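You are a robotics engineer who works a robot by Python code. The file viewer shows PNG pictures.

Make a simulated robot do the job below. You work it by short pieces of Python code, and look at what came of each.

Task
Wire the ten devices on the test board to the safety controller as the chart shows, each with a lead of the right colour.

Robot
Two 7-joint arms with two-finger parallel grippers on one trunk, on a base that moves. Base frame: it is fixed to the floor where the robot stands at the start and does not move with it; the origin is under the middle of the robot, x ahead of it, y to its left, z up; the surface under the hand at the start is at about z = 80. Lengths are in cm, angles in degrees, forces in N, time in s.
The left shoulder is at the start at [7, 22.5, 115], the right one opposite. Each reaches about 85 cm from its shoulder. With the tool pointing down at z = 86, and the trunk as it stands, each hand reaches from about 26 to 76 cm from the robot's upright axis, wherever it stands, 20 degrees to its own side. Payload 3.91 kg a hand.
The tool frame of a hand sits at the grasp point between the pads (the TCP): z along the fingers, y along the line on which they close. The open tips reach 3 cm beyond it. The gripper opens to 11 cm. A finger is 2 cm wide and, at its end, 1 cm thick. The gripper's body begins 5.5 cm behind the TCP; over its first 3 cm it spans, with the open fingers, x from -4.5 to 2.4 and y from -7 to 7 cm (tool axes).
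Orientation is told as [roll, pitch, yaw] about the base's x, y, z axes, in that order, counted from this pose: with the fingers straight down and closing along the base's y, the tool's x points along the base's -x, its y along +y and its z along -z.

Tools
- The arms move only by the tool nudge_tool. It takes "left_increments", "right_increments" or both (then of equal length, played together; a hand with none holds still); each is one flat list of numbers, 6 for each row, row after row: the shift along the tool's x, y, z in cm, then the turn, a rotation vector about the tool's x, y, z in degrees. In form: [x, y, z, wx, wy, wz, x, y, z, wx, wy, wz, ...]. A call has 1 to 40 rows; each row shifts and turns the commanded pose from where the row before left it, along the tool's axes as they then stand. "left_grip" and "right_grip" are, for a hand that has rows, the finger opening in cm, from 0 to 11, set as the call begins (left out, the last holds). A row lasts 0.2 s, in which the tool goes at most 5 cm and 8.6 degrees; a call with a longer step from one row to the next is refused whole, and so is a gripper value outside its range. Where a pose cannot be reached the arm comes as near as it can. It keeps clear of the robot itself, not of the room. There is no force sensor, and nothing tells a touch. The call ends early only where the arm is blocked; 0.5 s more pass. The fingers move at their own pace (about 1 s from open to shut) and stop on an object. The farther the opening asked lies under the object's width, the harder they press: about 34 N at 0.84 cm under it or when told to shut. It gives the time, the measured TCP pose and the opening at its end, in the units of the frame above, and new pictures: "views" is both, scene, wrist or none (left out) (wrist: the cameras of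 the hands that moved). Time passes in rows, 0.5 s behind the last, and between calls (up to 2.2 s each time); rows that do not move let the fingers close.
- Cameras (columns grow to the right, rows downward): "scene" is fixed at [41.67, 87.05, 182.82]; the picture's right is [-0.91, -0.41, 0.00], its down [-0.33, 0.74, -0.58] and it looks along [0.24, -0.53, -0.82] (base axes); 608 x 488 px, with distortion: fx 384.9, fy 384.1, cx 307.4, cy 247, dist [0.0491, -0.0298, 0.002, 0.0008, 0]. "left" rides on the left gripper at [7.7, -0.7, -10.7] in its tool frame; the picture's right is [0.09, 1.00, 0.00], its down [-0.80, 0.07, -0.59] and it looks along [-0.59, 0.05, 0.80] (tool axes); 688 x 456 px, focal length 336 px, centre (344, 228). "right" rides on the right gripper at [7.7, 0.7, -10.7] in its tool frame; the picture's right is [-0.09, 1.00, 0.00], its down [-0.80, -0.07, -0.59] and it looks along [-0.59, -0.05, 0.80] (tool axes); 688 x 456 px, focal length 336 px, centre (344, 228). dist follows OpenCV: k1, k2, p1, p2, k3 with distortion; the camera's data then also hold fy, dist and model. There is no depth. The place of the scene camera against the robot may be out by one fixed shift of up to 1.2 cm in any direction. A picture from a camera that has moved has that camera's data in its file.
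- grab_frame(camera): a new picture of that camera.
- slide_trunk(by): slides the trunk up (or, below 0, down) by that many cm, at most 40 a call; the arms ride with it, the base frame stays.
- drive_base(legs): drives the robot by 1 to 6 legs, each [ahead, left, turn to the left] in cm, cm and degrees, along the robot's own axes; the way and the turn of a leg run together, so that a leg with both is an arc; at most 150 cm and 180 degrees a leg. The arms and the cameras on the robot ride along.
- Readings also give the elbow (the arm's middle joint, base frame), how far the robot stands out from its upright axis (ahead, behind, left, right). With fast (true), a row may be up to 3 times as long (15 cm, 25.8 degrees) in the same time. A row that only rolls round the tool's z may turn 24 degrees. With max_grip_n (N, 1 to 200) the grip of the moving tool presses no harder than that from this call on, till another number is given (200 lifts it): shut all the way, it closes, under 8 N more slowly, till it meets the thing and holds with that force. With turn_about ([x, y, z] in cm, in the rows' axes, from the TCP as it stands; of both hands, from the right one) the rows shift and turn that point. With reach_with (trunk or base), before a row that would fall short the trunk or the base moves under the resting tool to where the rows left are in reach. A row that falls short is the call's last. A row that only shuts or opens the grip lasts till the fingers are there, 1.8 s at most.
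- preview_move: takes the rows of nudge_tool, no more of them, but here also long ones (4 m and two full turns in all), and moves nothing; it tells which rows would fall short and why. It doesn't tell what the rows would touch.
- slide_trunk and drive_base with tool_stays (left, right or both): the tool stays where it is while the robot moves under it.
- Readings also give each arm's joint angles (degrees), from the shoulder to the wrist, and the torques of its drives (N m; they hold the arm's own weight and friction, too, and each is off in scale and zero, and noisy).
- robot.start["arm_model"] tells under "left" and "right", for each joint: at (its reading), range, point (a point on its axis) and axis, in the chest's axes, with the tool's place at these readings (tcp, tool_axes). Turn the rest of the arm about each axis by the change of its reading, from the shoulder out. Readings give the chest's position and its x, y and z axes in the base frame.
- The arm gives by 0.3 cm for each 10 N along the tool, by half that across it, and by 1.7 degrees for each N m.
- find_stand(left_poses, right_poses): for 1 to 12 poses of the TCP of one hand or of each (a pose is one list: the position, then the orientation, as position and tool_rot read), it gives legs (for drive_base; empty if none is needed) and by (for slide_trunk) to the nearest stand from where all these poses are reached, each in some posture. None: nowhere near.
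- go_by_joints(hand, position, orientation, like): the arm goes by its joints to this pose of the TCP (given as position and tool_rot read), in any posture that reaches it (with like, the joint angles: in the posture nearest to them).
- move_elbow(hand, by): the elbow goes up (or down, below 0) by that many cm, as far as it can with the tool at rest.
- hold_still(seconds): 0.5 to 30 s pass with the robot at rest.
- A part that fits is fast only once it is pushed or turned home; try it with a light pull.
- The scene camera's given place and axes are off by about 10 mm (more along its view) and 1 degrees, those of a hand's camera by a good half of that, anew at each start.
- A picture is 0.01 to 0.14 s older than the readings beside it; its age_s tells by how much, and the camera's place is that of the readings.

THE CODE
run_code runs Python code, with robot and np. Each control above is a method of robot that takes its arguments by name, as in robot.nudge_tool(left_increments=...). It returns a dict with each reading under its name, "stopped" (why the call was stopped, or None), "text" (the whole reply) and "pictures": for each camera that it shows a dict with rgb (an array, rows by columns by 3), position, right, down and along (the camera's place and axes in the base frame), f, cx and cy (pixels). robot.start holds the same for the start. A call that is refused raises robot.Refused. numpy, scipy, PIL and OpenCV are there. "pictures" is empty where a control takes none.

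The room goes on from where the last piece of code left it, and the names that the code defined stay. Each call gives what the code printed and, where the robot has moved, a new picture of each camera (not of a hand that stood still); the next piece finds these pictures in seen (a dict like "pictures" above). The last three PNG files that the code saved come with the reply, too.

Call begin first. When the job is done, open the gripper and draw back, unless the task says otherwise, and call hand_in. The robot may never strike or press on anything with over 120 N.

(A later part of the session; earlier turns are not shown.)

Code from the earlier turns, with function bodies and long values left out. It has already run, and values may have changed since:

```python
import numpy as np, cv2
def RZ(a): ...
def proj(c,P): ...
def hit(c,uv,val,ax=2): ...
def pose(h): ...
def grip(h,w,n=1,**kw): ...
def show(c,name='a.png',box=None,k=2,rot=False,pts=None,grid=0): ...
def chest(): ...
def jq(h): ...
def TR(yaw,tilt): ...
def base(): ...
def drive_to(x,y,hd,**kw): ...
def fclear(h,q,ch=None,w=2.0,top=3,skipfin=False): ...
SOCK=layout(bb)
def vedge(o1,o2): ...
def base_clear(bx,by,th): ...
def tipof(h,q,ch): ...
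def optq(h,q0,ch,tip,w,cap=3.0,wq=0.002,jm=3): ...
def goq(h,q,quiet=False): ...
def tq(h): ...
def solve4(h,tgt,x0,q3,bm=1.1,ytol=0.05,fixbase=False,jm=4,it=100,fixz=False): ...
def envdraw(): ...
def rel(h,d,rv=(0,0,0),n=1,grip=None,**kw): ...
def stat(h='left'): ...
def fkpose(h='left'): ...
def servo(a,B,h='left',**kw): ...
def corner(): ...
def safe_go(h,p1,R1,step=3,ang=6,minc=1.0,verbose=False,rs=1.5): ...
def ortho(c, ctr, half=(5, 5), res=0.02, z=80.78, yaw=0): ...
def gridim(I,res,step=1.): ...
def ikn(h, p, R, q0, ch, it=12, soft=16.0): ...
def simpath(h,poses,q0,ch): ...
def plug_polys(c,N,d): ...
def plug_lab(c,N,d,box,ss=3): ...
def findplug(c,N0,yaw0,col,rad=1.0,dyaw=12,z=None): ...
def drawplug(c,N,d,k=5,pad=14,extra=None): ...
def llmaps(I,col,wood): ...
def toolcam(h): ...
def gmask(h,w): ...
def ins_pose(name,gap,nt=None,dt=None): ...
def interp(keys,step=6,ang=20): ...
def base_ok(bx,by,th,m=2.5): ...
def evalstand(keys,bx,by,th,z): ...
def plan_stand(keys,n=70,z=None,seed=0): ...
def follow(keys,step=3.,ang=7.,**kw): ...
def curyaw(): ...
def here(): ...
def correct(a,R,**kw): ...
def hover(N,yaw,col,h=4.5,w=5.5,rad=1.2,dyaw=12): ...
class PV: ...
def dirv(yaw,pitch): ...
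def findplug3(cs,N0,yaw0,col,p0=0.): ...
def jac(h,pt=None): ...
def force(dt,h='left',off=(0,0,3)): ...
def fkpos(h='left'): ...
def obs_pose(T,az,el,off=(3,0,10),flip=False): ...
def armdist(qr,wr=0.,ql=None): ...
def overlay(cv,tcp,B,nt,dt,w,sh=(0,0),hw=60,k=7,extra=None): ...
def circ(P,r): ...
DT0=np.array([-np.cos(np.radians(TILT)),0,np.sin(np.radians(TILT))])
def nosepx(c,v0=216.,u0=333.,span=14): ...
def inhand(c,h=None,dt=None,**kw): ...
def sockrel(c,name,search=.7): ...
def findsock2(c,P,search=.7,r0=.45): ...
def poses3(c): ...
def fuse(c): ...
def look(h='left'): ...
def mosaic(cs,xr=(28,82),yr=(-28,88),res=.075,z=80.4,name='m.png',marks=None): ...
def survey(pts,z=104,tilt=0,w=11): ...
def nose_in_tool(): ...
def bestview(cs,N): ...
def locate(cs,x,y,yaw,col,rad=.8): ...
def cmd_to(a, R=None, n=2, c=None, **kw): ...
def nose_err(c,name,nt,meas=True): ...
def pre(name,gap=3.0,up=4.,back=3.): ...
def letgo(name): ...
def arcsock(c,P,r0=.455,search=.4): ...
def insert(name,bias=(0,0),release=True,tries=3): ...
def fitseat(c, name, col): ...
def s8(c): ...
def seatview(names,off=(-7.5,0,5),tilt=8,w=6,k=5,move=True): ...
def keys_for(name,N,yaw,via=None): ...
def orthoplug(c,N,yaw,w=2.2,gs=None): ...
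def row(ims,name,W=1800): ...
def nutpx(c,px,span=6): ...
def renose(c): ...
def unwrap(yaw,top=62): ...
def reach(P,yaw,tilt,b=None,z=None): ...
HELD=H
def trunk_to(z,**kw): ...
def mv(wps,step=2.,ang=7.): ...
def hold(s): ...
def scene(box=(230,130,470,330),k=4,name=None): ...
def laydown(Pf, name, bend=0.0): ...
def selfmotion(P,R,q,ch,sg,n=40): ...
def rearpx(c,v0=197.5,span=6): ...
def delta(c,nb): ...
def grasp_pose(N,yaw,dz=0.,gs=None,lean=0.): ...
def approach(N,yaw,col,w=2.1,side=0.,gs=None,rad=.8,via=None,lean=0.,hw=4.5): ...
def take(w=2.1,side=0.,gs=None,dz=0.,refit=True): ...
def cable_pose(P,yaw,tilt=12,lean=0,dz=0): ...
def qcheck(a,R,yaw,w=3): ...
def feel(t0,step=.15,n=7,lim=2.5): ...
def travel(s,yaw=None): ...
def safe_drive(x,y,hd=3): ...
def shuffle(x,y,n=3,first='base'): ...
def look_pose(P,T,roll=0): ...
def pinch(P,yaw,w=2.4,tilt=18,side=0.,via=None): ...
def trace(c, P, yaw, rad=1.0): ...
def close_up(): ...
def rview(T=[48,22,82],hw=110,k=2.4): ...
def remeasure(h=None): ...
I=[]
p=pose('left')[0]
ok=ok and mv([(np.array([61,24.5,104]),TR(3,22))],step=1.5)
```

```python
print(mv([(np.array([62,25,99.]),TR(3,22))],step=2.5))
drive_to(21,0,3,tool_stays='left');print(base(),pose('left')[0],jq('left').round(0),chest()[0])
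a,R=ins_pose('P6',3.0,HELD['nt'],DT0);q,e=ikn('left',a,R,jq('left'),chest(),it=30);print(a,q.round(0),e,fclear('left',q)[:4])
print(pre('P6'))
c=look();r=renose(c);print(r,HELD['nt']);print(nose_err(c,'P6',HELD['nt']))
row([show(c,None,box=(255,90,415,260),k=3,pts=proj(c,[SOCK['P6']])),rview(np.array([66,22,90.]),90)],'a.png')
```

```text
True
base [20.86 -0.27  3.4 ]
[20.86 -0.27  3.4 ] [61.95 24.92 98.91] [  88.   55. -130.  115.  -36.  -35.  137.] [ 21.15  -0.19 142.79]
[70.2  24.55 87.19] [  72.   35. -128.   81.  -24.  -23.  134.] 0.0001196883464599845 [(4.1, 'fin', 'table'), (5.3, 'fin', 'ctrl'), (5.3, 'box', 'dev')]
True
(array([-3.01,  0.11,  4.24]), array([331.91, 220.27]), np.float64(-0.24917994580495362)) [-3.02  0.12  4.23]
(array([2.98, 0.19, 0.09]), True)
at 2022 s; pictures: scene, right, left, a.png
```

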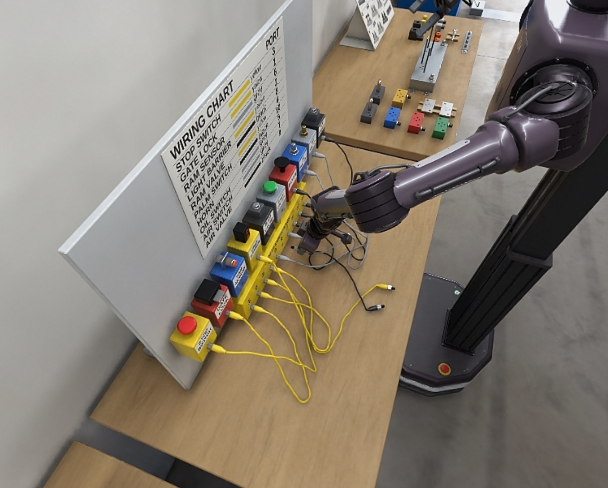

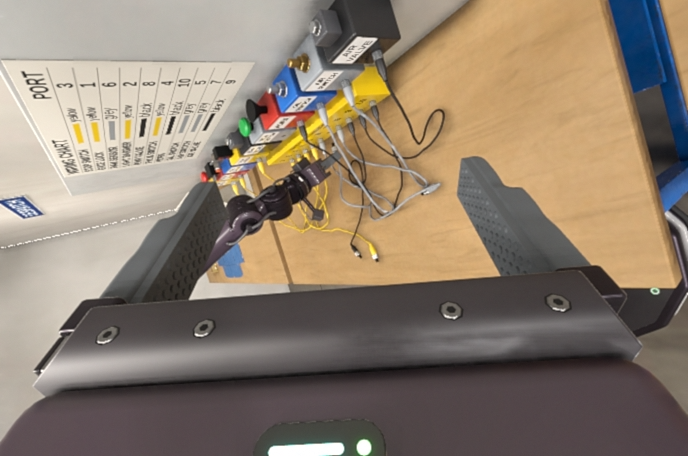

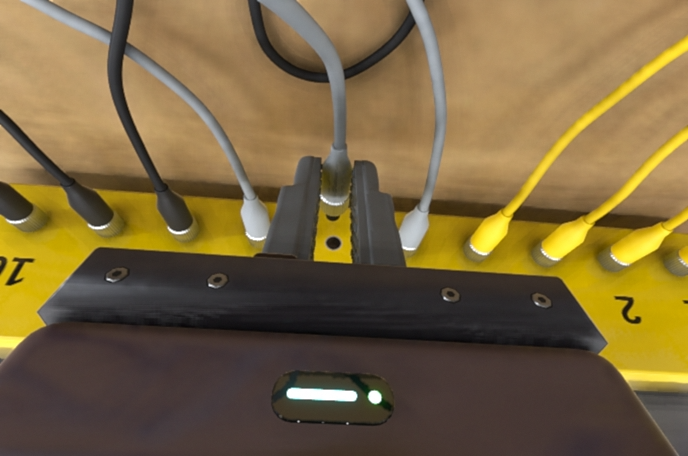

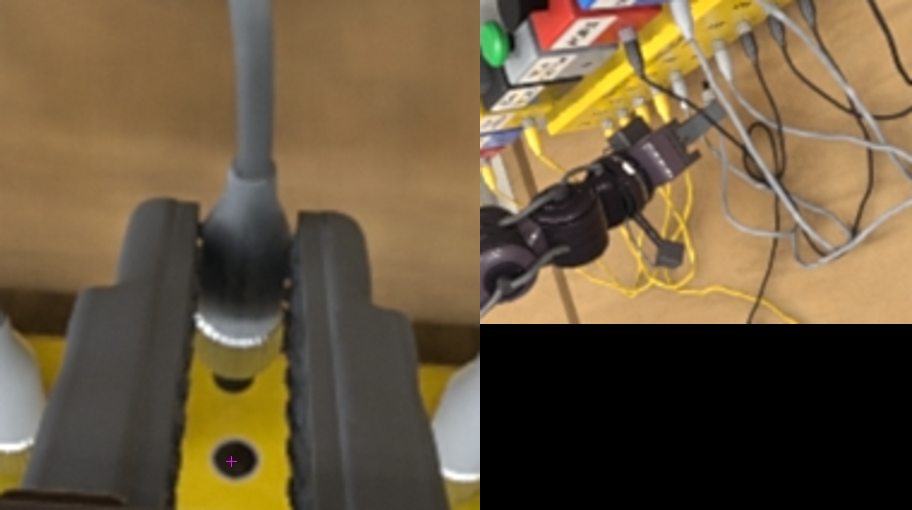

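```python
ok=insert('P6');print(ok);row(HELD['ims'],'a.png')
```

```text
e1 [2.99 0.2  0.1 ] True pitch -0.2
e2 [ 2.05  0.02 -0.12] True -0.2
e3 [0.68 0.07 0.04] (np.float64(0.005), 60)
 touch [-5.9  0.3  6.5] 0.19
 half [-5.3  0.3  3.4] 0.42
 home [-19.5  -2.5   6.6] 1.04
 slack [-0.2 -0.5  0.9] 0.98
 pull [ 5.4 -0.1 -2.3] 0.97
 press [-15.9  -1.7   5. ] 1.1 rest [-3.  -0.2  1.3] 1.15 OK
True
at 2032 s; pictures: scene, left, a.png
```

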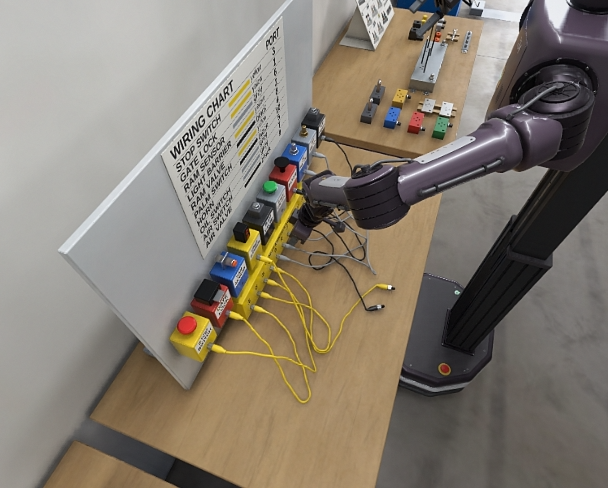

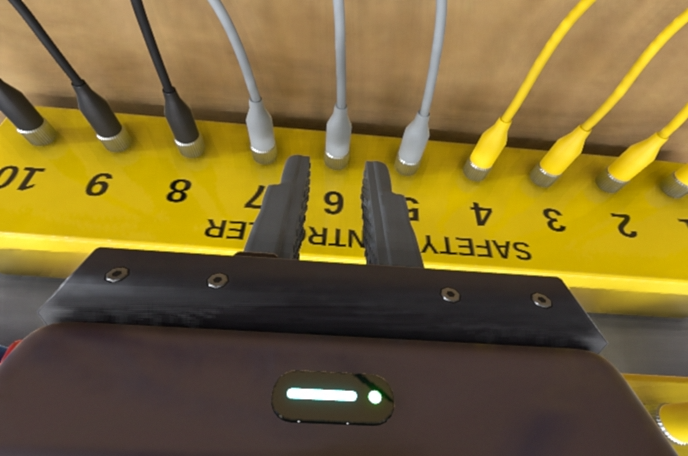

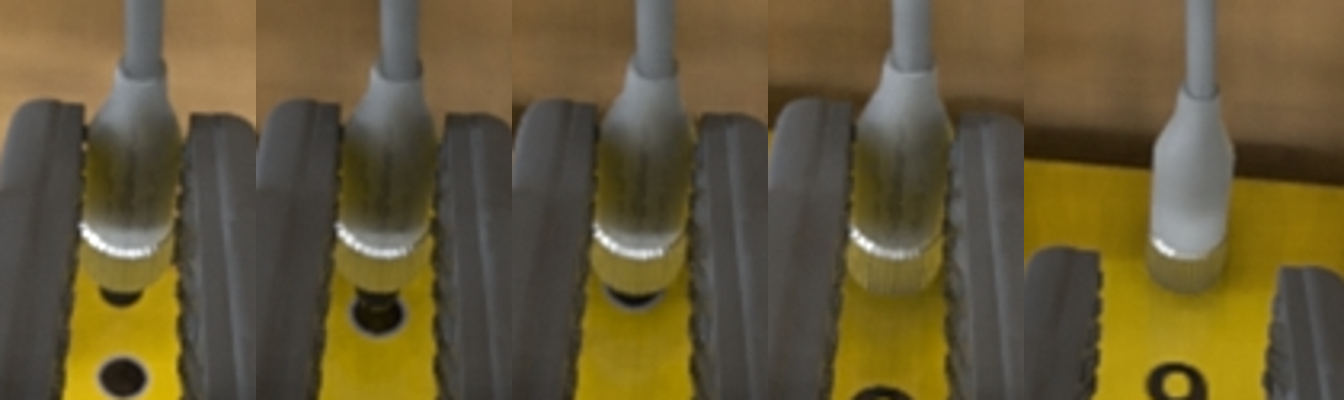

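```python
p,y=here()
print(follow([(p,y),([63,24.5,104],3)],step=3))
travel([0,8,-14,3,143])
pics=survey([(52,24),(46,18),(52,8),(48,-2)],z=105)
mosaic(pics,xr=(32,76),yr=(-12,44),res=.05,name='a.png')
print(base(),pose('left')[0],jq('left').round(0))
```

```text
True
base [  7.91 -14.38   3.4 ]
left at [ 52.3   24.53 104.86] [-0.5, 0.3, 3.3] err [ 0.3   0.53 -0.14] 0.6 w 11.01
left at [ 45.89  17.69 104.77] [0.5, -0.2, 3.4] err [-0.11 -0.31 -0.23] 0.5 w 11.01
[  7.91 -14.37   3.4 ] [ 47.82  -2.17 105.15] [  86.   32. -107.  107.  -72.   -9.  165.]
at 2043 s; pictures: scene, right, left, a.png
```

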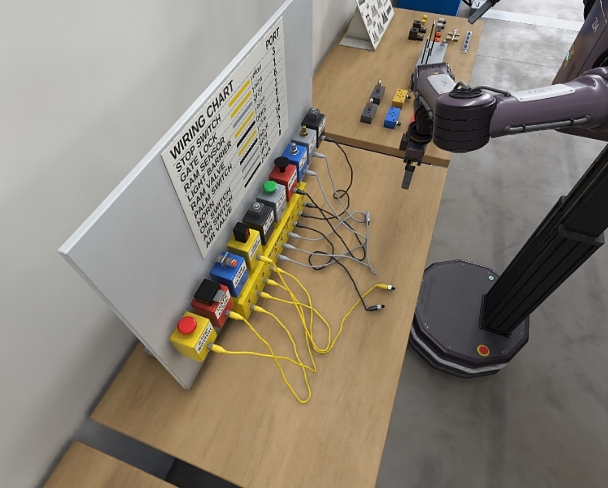

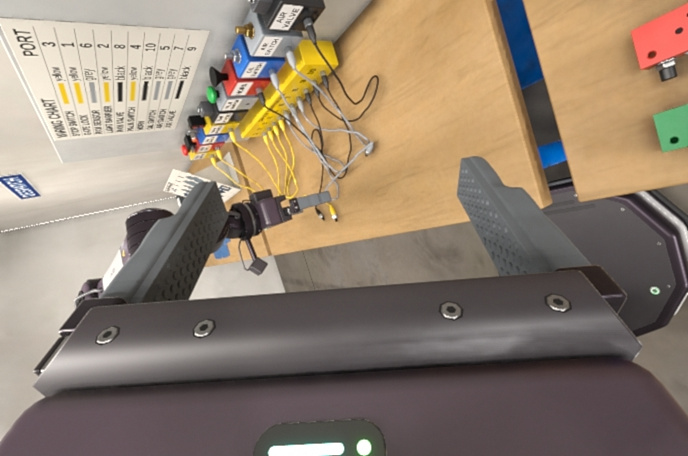

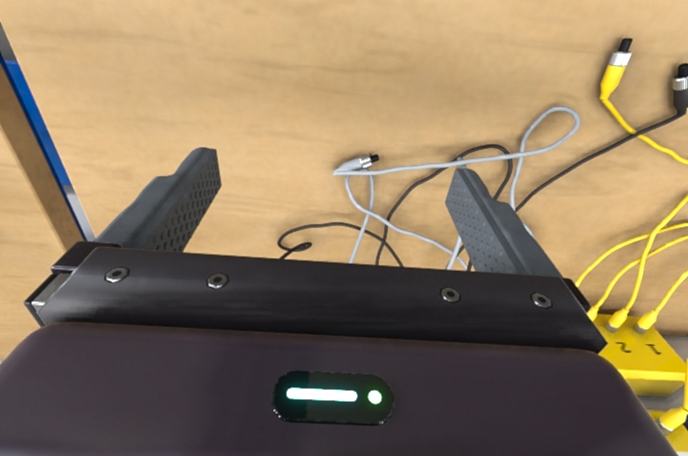

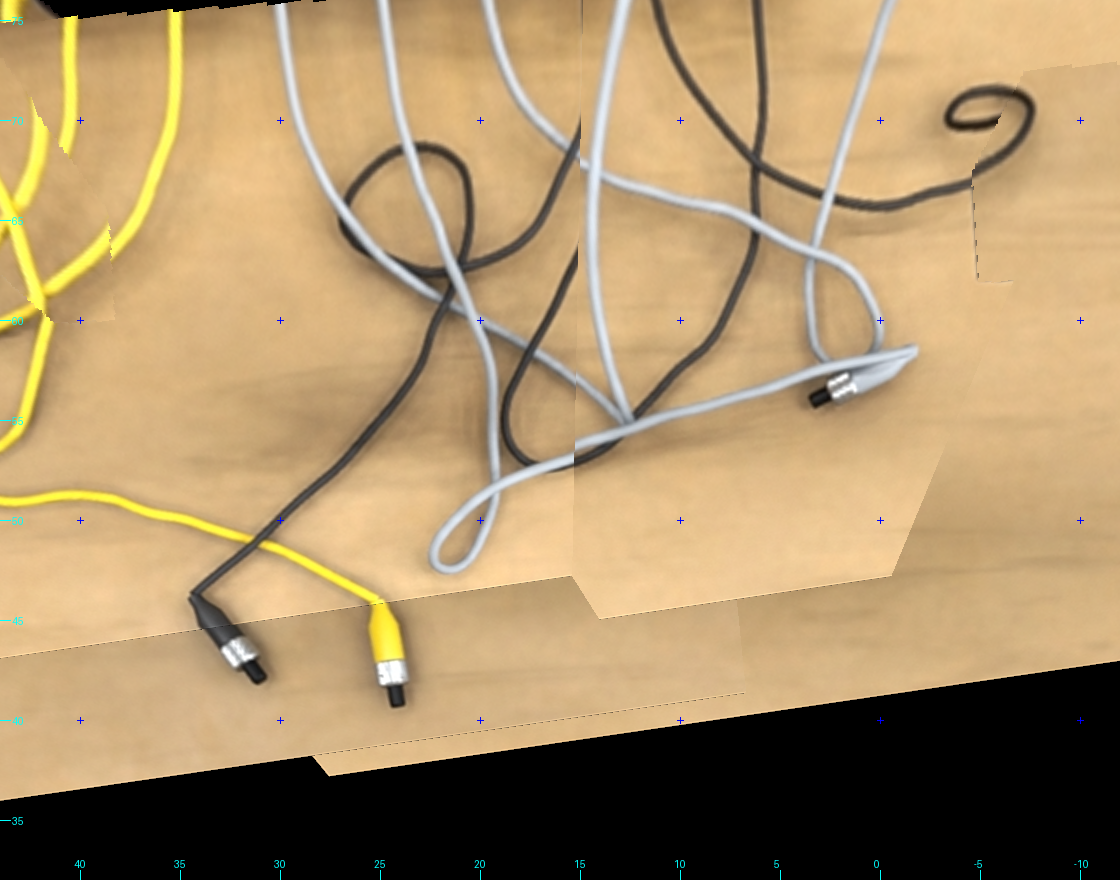

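```python
travel([0,10,-24,3,143])
P=np.array([56.6,6.6,80.7]);a,R=cable_pose(P,-77,12);print(a,qcheck(a,R,-77))
p,y=here()
print(mv([(np.array([50,4,103.]),TR(-40,10)),(a+[-2,0,12],R)],step=3));grip('left',4);c1=look()
print(mv([(a+[0,0,5],R)],step=2));c2=look()
row([show(c,None,box=(230,60,450,260),k=3.5,pts=proj(c,[P,[58.4,-1.8,80.7]])) for c in(c1,c2)],'a.png')
```

```text
base [ 10.17 -23.87   3.3 ]
[56.58  6.7  83.39] (array([  61.,   38., -114.,   59.,  -35.,    9.,   37.]), np.float64(0.0), 33, [(7.7, 'body', 'table'), (9.5, 'box', 'table')])
True
True
at 2053 s; pictures: scene, right, left, a.png
```

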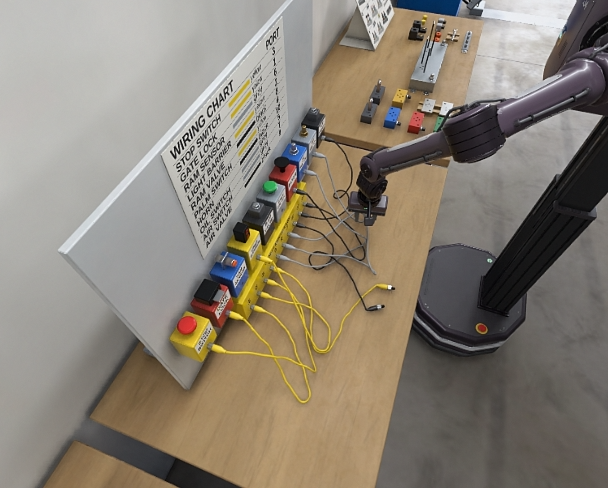

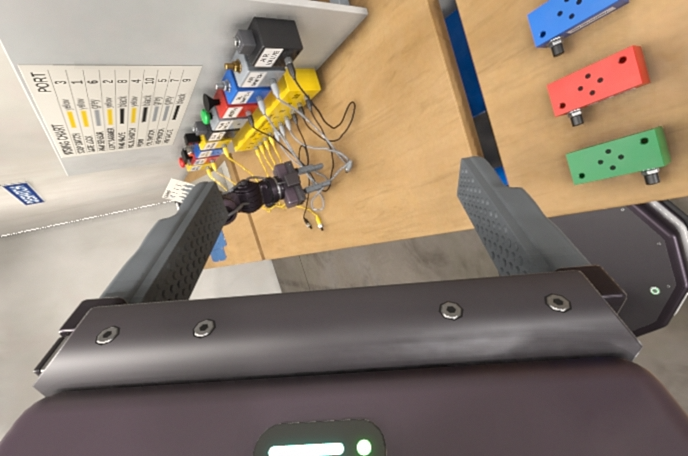

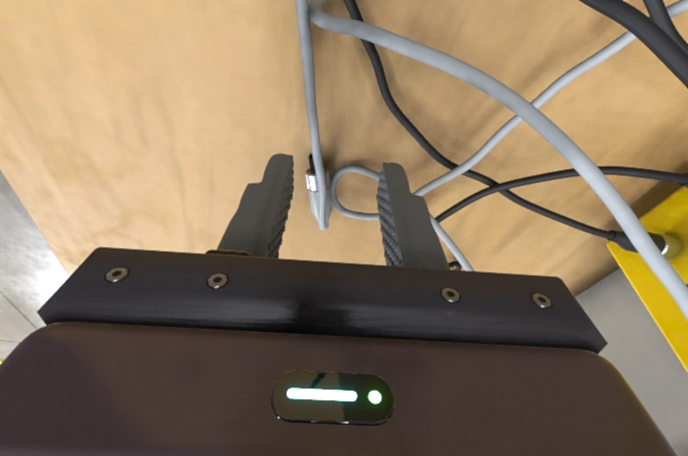

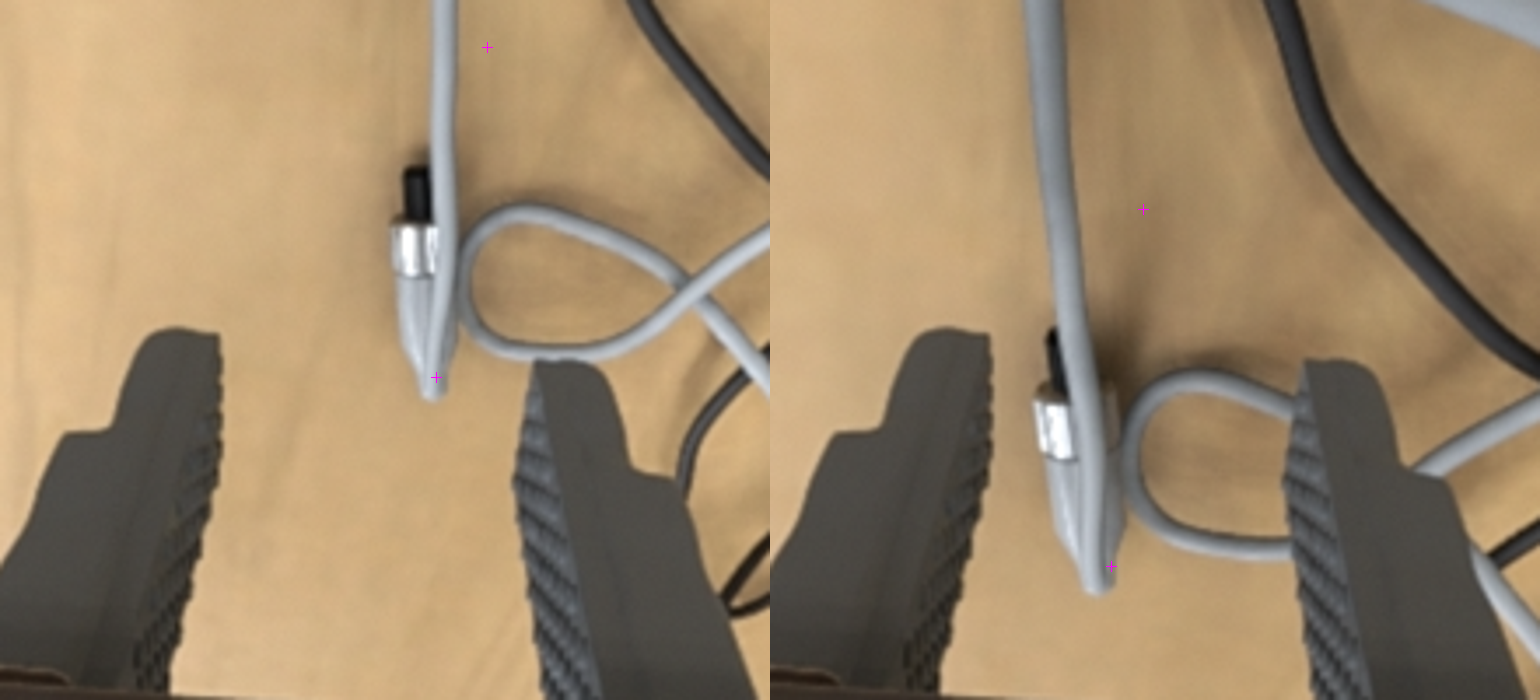

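```python
def cab_px(c,v,u0,hw=12):
    r=c['rgb'][v,int(u0-hw):int(u0+hw)].astype(float);g=(r[:,2]-r[:,0]*.85)>0
    w=np.where(g)[0];return int(u0-hw)+w.mean(),len(w)
pts2=[(cab_px(c2,v,u)[0],v) for v,u in[(40,305),(70,308),(95,311),(120,313),(140,315)]]
print(pts2,[cab_px(c2,v,u)[1] for v,u in[(40,305),(70,308),(95,311),(120,313),(140,315)]])
cs_=pics[3]
# cable in the survey picture
def cab_row(c,u,v0,hw=8):
    r=c['rgb'][int(v0-hw):int(v0+hw),u].astype(float);g=(r[:,2]-r[:,0]*.85)>0;w=np.where(g)[0];return int(v0-hw)+w.mean()
L=np.array([(u,cab_row(cs_,u,v)) for u,v in[(385,171),(400,168),(415,167),(430,165),(445,164)]]);print(L)
pf=np.polyfit(L[:,0],L[:,1],2)
for px in pts2:
    best=None
    for z in np.arange(80,86,.05):
        X=hit(c2,px,z);u=proj(cs_,X);e=abs(u[1]-np.polyval(pf,u[0]))
        if best is None or e<best[0]: best=(e,X,u)
    print(px,best[1].round(2),best[2].round(0))
```

```text
[(np.float64(305.0), 40), (np.float64(308.0), 70), (np.float64(309.5), 95), (np.float64(312.0), 120), (np.float64(314.5), 140)] [11, 11, 10, 9, 8]
[[385.  171. ]
 [400.  168.5]
 [415.  167. ]
 [430.  165.5]
 [445.  165. ]]
(np.float64(305.0), 40) [54.03 11.38 84.05] [458. 165.]
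(np.float64(308.0), 70) [54.4  10.15 83.7 ] [445. 165.]
(np.float64(309.5), 95) [54.72  8.99 83.5 ] [433. 165.]
(np.float64(312.0), 120) [55.14  7.66 83.25] [419. 166.]
(np.float64(314.5), 140) [55.54  6.5  83.1 ] [408. 168.]
at 2053 s; pictures: none, as the robot has not moved
```

```python
P=np.array([55.35,7.0,83.2]);a,R=cable_pose(P,-74,12,dz=2.3)
cmd_to(a+[0,0,2.2],R,n=3,grip=2.6);c=look();I=[show(c,None,box=(250,60,430,240),k=2.4,pts=proj(c,[P]))]
cmd_to(a,None,n=3,c=c);c=look();I.append(show(c,None,box=(250,60,430,240),k=2.4,pts=proj(c,[P])))
print(grip('left',0));rel('left',[0,0,2],n=2);c=look();I.append(show(c,None,box=(250,60,430,240),k=2.4));print(c['w'])
row(I,'a.png')
```

```text
0.35
0.35
at 2057 s; pictures: scene, left, a.png
```

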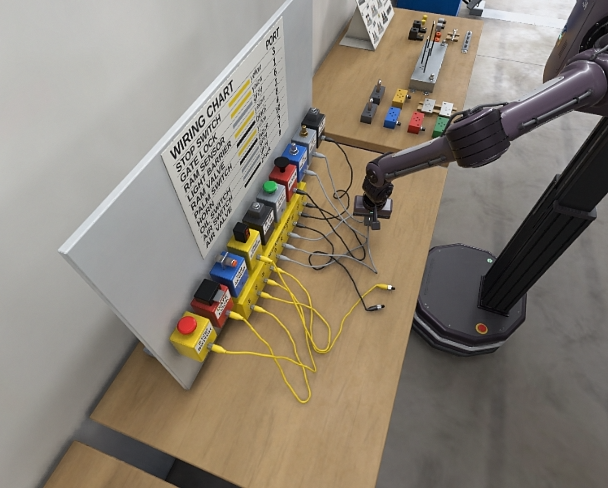

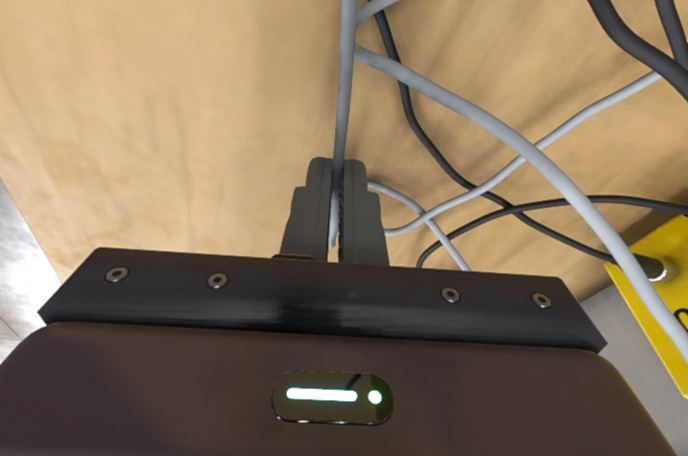

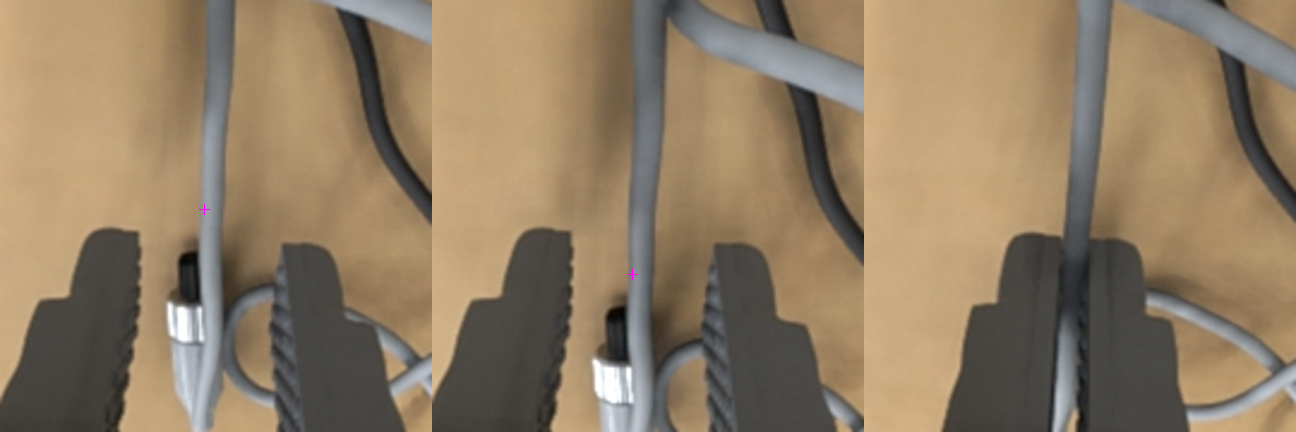

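```python
p,B=pose('left');print(p)
ok=mv([(np.array([54,6,96.]),B)],step=1.5);I=[rview(np.array([55,0,86.]),60)]
ok=ok and mv([(np.array([49,-3,96.]),TR(-108,12))],step=1.5);hold(1);I+=[rview(np.array([48,-5,86.]),60),scene((330,150,450,290),3)]
print(ok,look()['w']);row(I,'a.png')
```

```text
[55.3   7.08 87.61]
True 0.35
at 2063 s; pictures: scene, left, a.png
```

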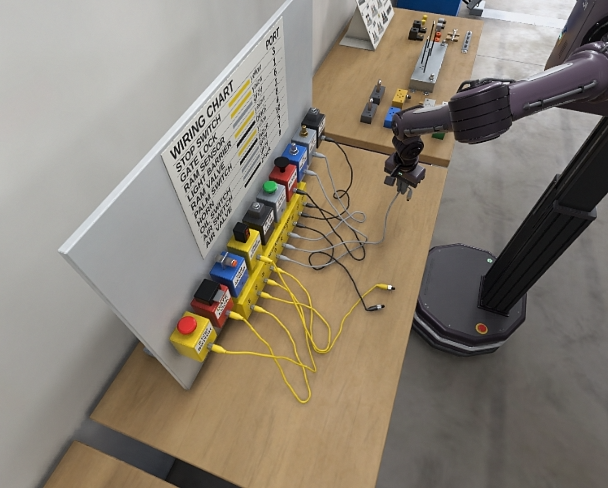

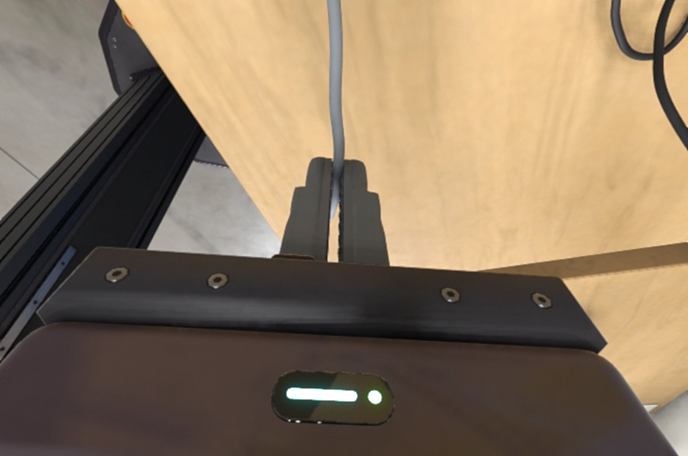

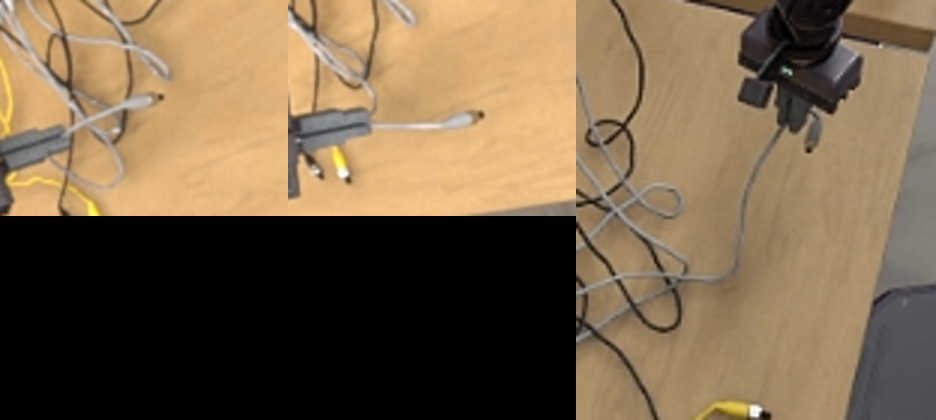

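```python
R=TR(-108,12);d=-RZ(-108)[:,0];p0=np.array([49,-3,96.]);I=[]
for f,z in [(.5,92.5),(3,89.5),(5,86.5),(5.5,84.2)]:
    p=p0+d*f;p[2]=z;ok=mv([(p,R)],step=1);I.append(rview(np.array([48,-5,83.]),60))
    if not ok: break
grip('left',2.5);I.append(rview(np.array([48,-5,83.]),60))
p,B=pose('left');print(mv([(p+[0,0,5],B),(np.array([47,-6,98.]),TR(-108,5))],step=2.5));hold(1)
c=look();pics=[c];mosaic(pics,xr=(32,62),yr=(-26,10),res=.05,name='b.png');row(I,'a.png')
```

```text
True
at 2074 s; pictures: scene, left, b.png, a.png
```

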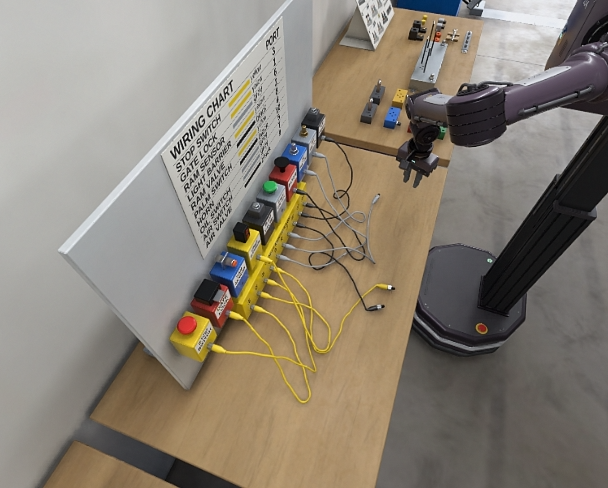

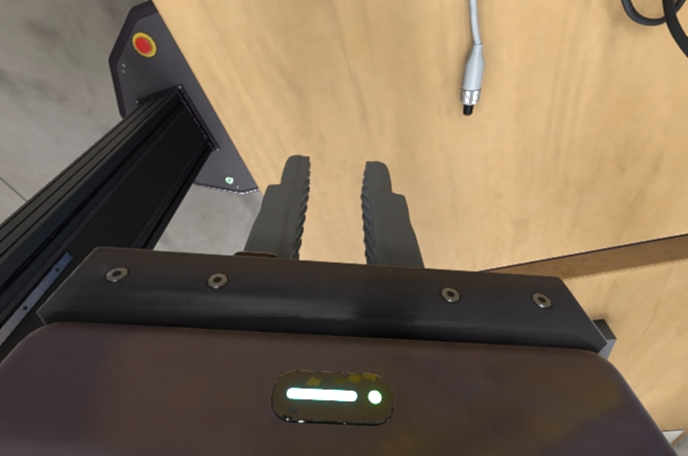

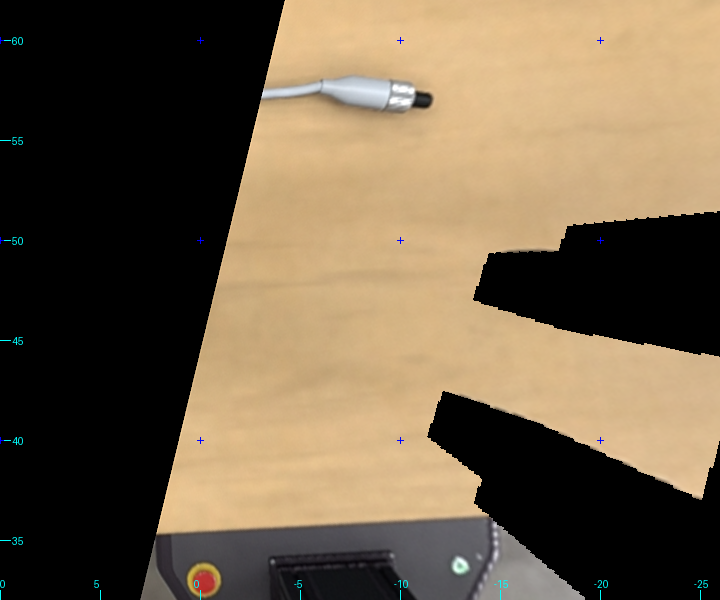

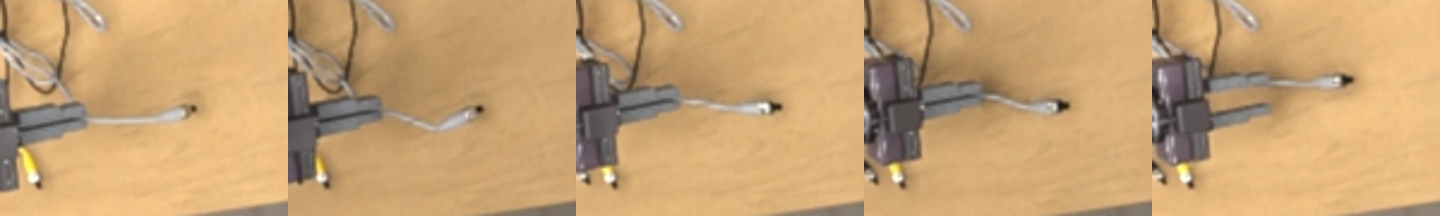

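```python
N,yaw,c=locate(pics,57,-11.5,-95,'G')
a,R=grasp_pose(N,yaw);print(qcheck(a,R,yaw))
r=approach(N,yaw,'G',w=2.1,via=[([55,-7,96],yaw)])
print(r, jq('left').round(0))
if r is not None and HELD['s']>.8: ok=take();print(ok)
row(HELD['ims'],'a.png')
```

```text
G [ 56.89 -11.19  80.75] -97.9 1.6
(array([  59.,   25., -110.,   53.,  -39.,   16.,   22.]), np.float64(0.0), 37, [(7.5, 'body', 'table'), (9.8, 'box', 'table')])
plug [ 56.94 -11.21  80.75] -98.1 score 1.63 [(11.3, 'body', 'table')]
(array([ 56.94, -11.21,  80.75]), np.float64(-98.11142068894166)) [  66.   30. -114.   66.  -38.   15.   28.]
refit [ 0.02 -0.02  0.  ] 0.1 1.62
down: dz -0.05 F [-0.4 -0.5 -0.3]
width 1.36 1.36 h -2.78 nose [-2.95  0.15  4.19] [332.6 219.9] 86
True
at 2081 s; pictures: scene, left, a.png
```

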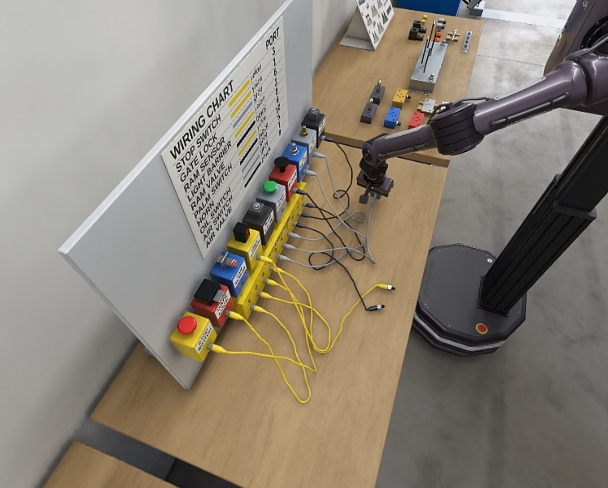

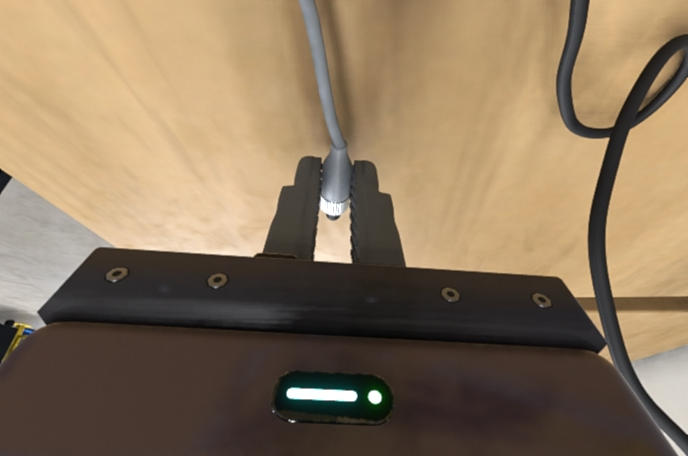

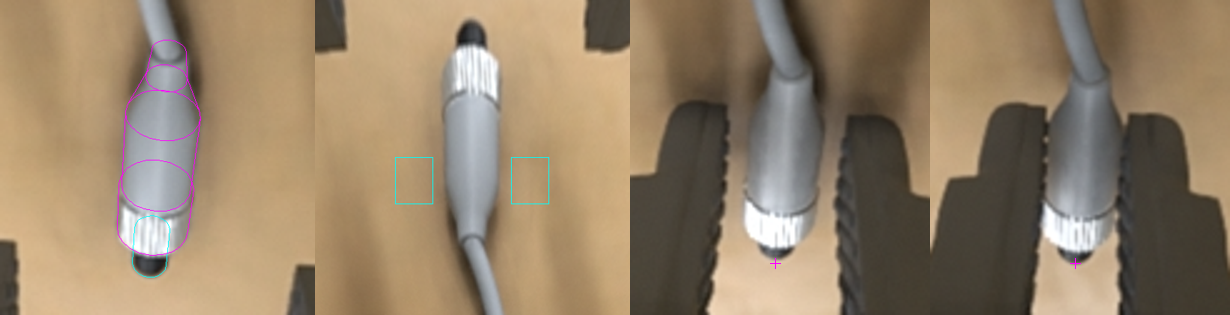

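```python
p,y=here()
ok=follow([(p,y),([55,-4,99],y),([54,1,114],3)],step=3,ang=8);print(ok,jq('left').round(0));I=[scene((270,150,440,330),2.6)]
if ok:
    drive_to(11,0,3);I.append(scene((250,170,420,350),2.6))
    drive_to(13,24,3);I.append(scene((230,200,400,380),2.6))
    print(base(),pose('left')[0],look()['w'])
    a,R=ins_pose('D3',3.0,HELD['nt'],DT0);q,e=ikn('left',a,R,jq('left'),chest(),it=30);print(a,q.round(0),e,fclear('left',q)[:4])
row(I,'a.png')
```

```text
left at [ 54.11   1.43 113.79] [-0.3, -22.1, 2.9] err [ 0.11  0.43 -0.21] 0.4 w 1.36
True [ 88.  64. -96. 124. -72. -24. 146.]
base [10.65 -0.32  3.2 ]
base [13.21 24.03  3.4 ]
[13.21 24.03  3.4 ] [ 57.2   49.09 114.02] 1.36
[ 68.98  48.29 101.38] [  76.   44. -101.   88.  -51.  -23.  128.] 0.0003286659747370571 [(5.2, 'fin', 'dev'), (5.3, 'box', 'dev'), (7.1, 'body', 'dev')]
at 2092 s; pictures: scene, right, left, a.png
```

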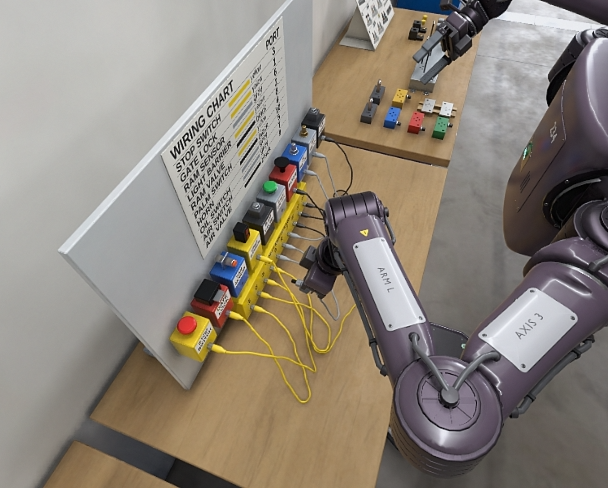

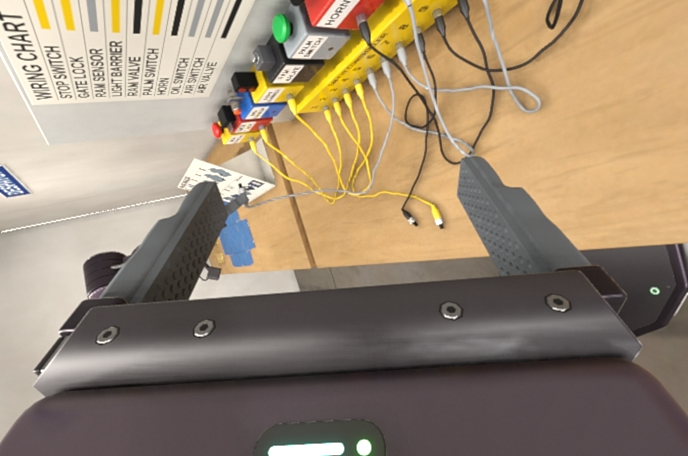

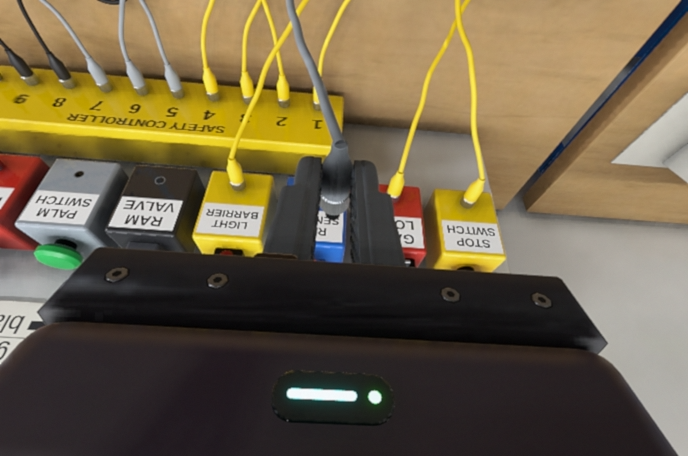

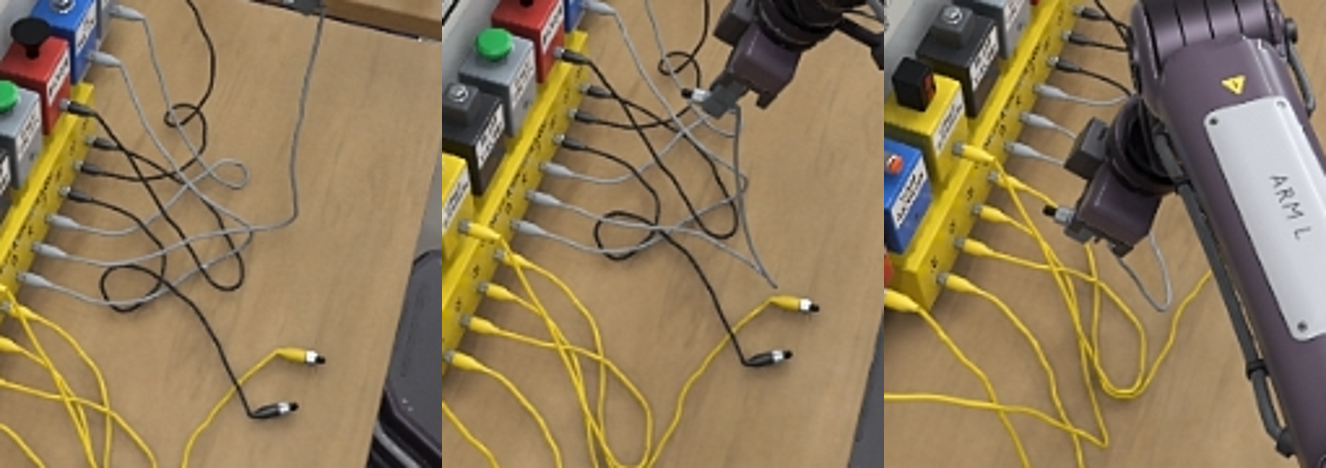

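```python
ok=pre('D3',up=2,back=4);print(ok)
if ok:
    ok=insert('D3');print(ok);row(HELD['ims'],'a.png')
```

```text
True
e1 [ 2.87 -0.24  0.13] True pitch -0.5
e2 [ 2.03 -0.02 -0.1 ] True -0.5
e3 [0.71 0.01 0.03] (np.float64(0.005), 60)
 touch [-3.  -0.3  1.6] 0.25
 half [-6.2 -0.6  1.4] 0.59
 home [-16.1  -1.4   1.3] 1.0
 slack [-4.7  0.6  0.7] 1.07
 pull [ 1.3 -0.  -0.6] 1.03
 pull [ 4.9 -0.2 -1.8] 1.04
 press [-15.   -2.3   0.3] 1.08 rest [2.4 1.4 1.1] 1.08 OK
True
at 2108 s; pictures: scene, left, a.png
```

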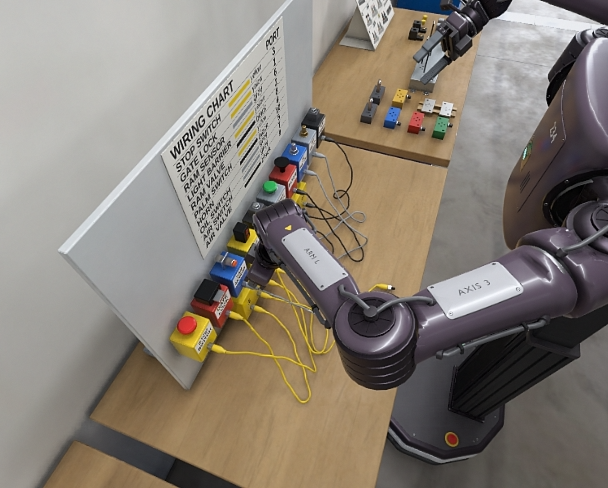

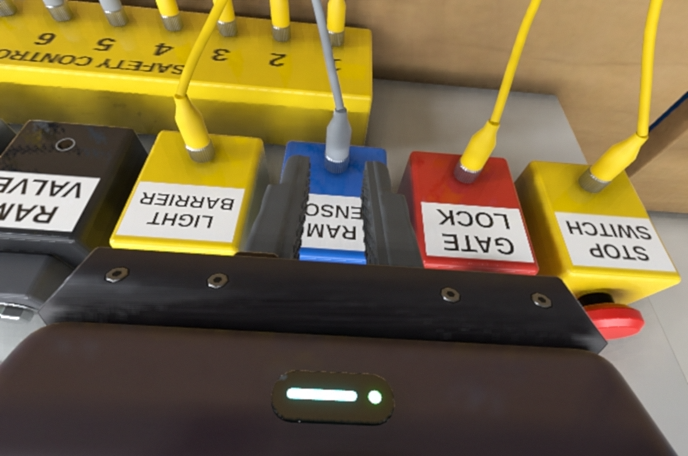

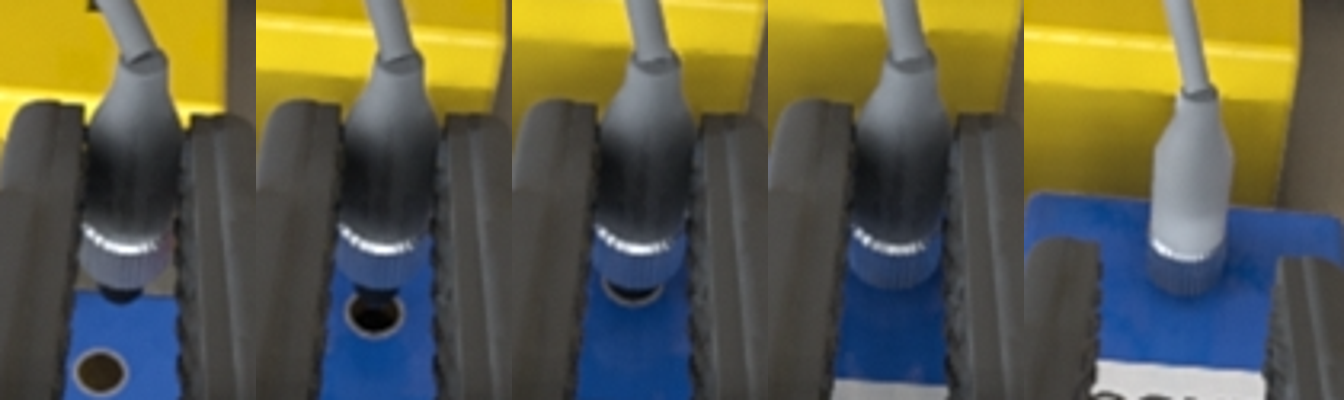

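```python
p,y=here()
print(follow([(p,y),([63,47,110],3)],step=3))
travel([0,6,4,3,143])
pics=survey([(52,38),(44,30),(54,24)],z=105)
mosaic(pics,xr=(32,76),yr=(8,58),res=.05,name='a.png')
print(base(),pose('left')[0],jq('left').round(0))
```

```text
True
base [5.96 4.   3.2 ]
[5.96 4.01 3.2 ] [ 53.8   24.   104.97] [  83.   38. -101.   91.  -74.   -6.  143.]
at 2117 s; pictures: scene, right, left, a.png
```

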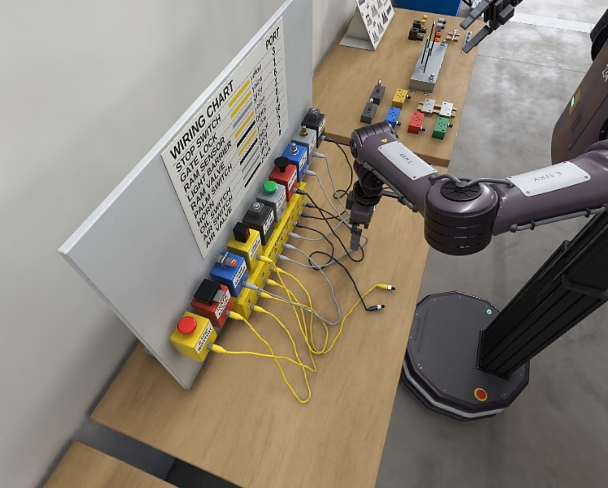

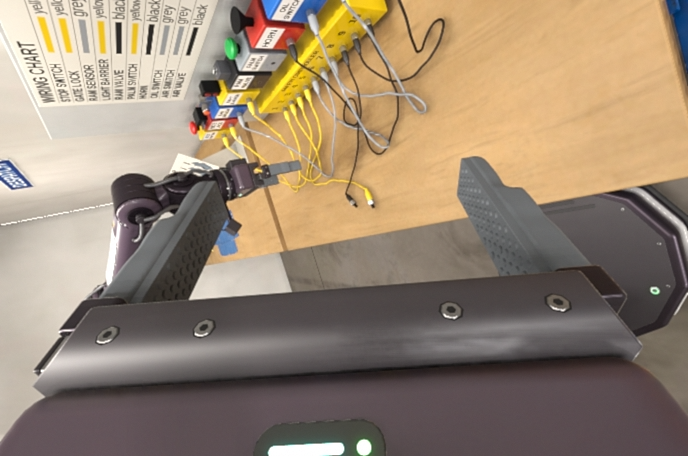

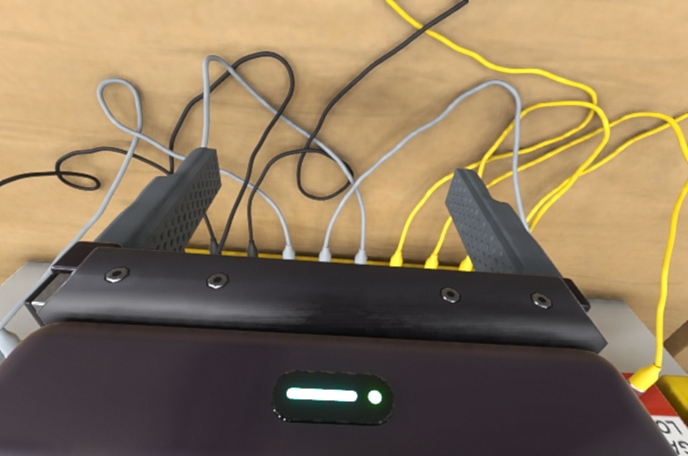

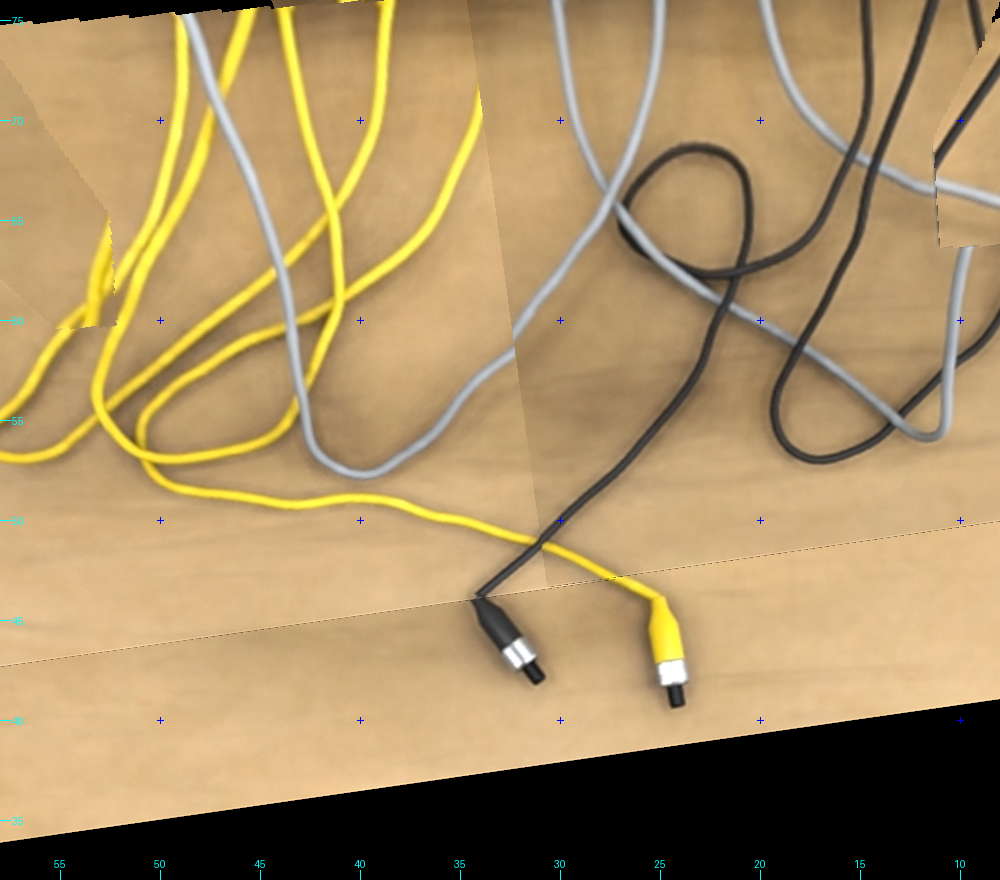

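```python
N,yaw,c=locate(pics,41.9,31,-144,'K')
a,R=grasp_pose(N,yaw);print(qcheck(a,R,yaw))
r=approach(N,yaw,'K',w=2.1,via=[([46,30,101],-70),([45,33,95],yaw)])
print(r, jq('left').round(0))
if r is not None and HELD['s']>.8: ok=take();print(ok)
row(HELD['ims'],'a.png')
```

```text
K [41.83 30.96 80.75] -142.7 1.26
(array([  57.,   34., -107.,   53.,  -58.,   16.,  -35.]), np.float64(0.01), 26, [(7.5, 'body', 'table'), (9.8, 'box', 'table')])
plug [42.17 30.84 80.75] -142.2 score 1.43 [(11.4, 'body', 'table')]
(array([42.17, 30.84, 80.75]), np.float64(-142.20415689402952)) [  71.   37. -125.   68.  -49.   22.  -22.]
refit [-0.    0.09  0.  ] -0.0 1.32
down: dz 0.05 F [-0.2 -0.5  0. ]
width 1.34 1.34 h -2.89 nose [-3.03  0.15  4.34] [332.7 219.4] 111
True
at 2128 s; pictures: scene, left, a.png
```

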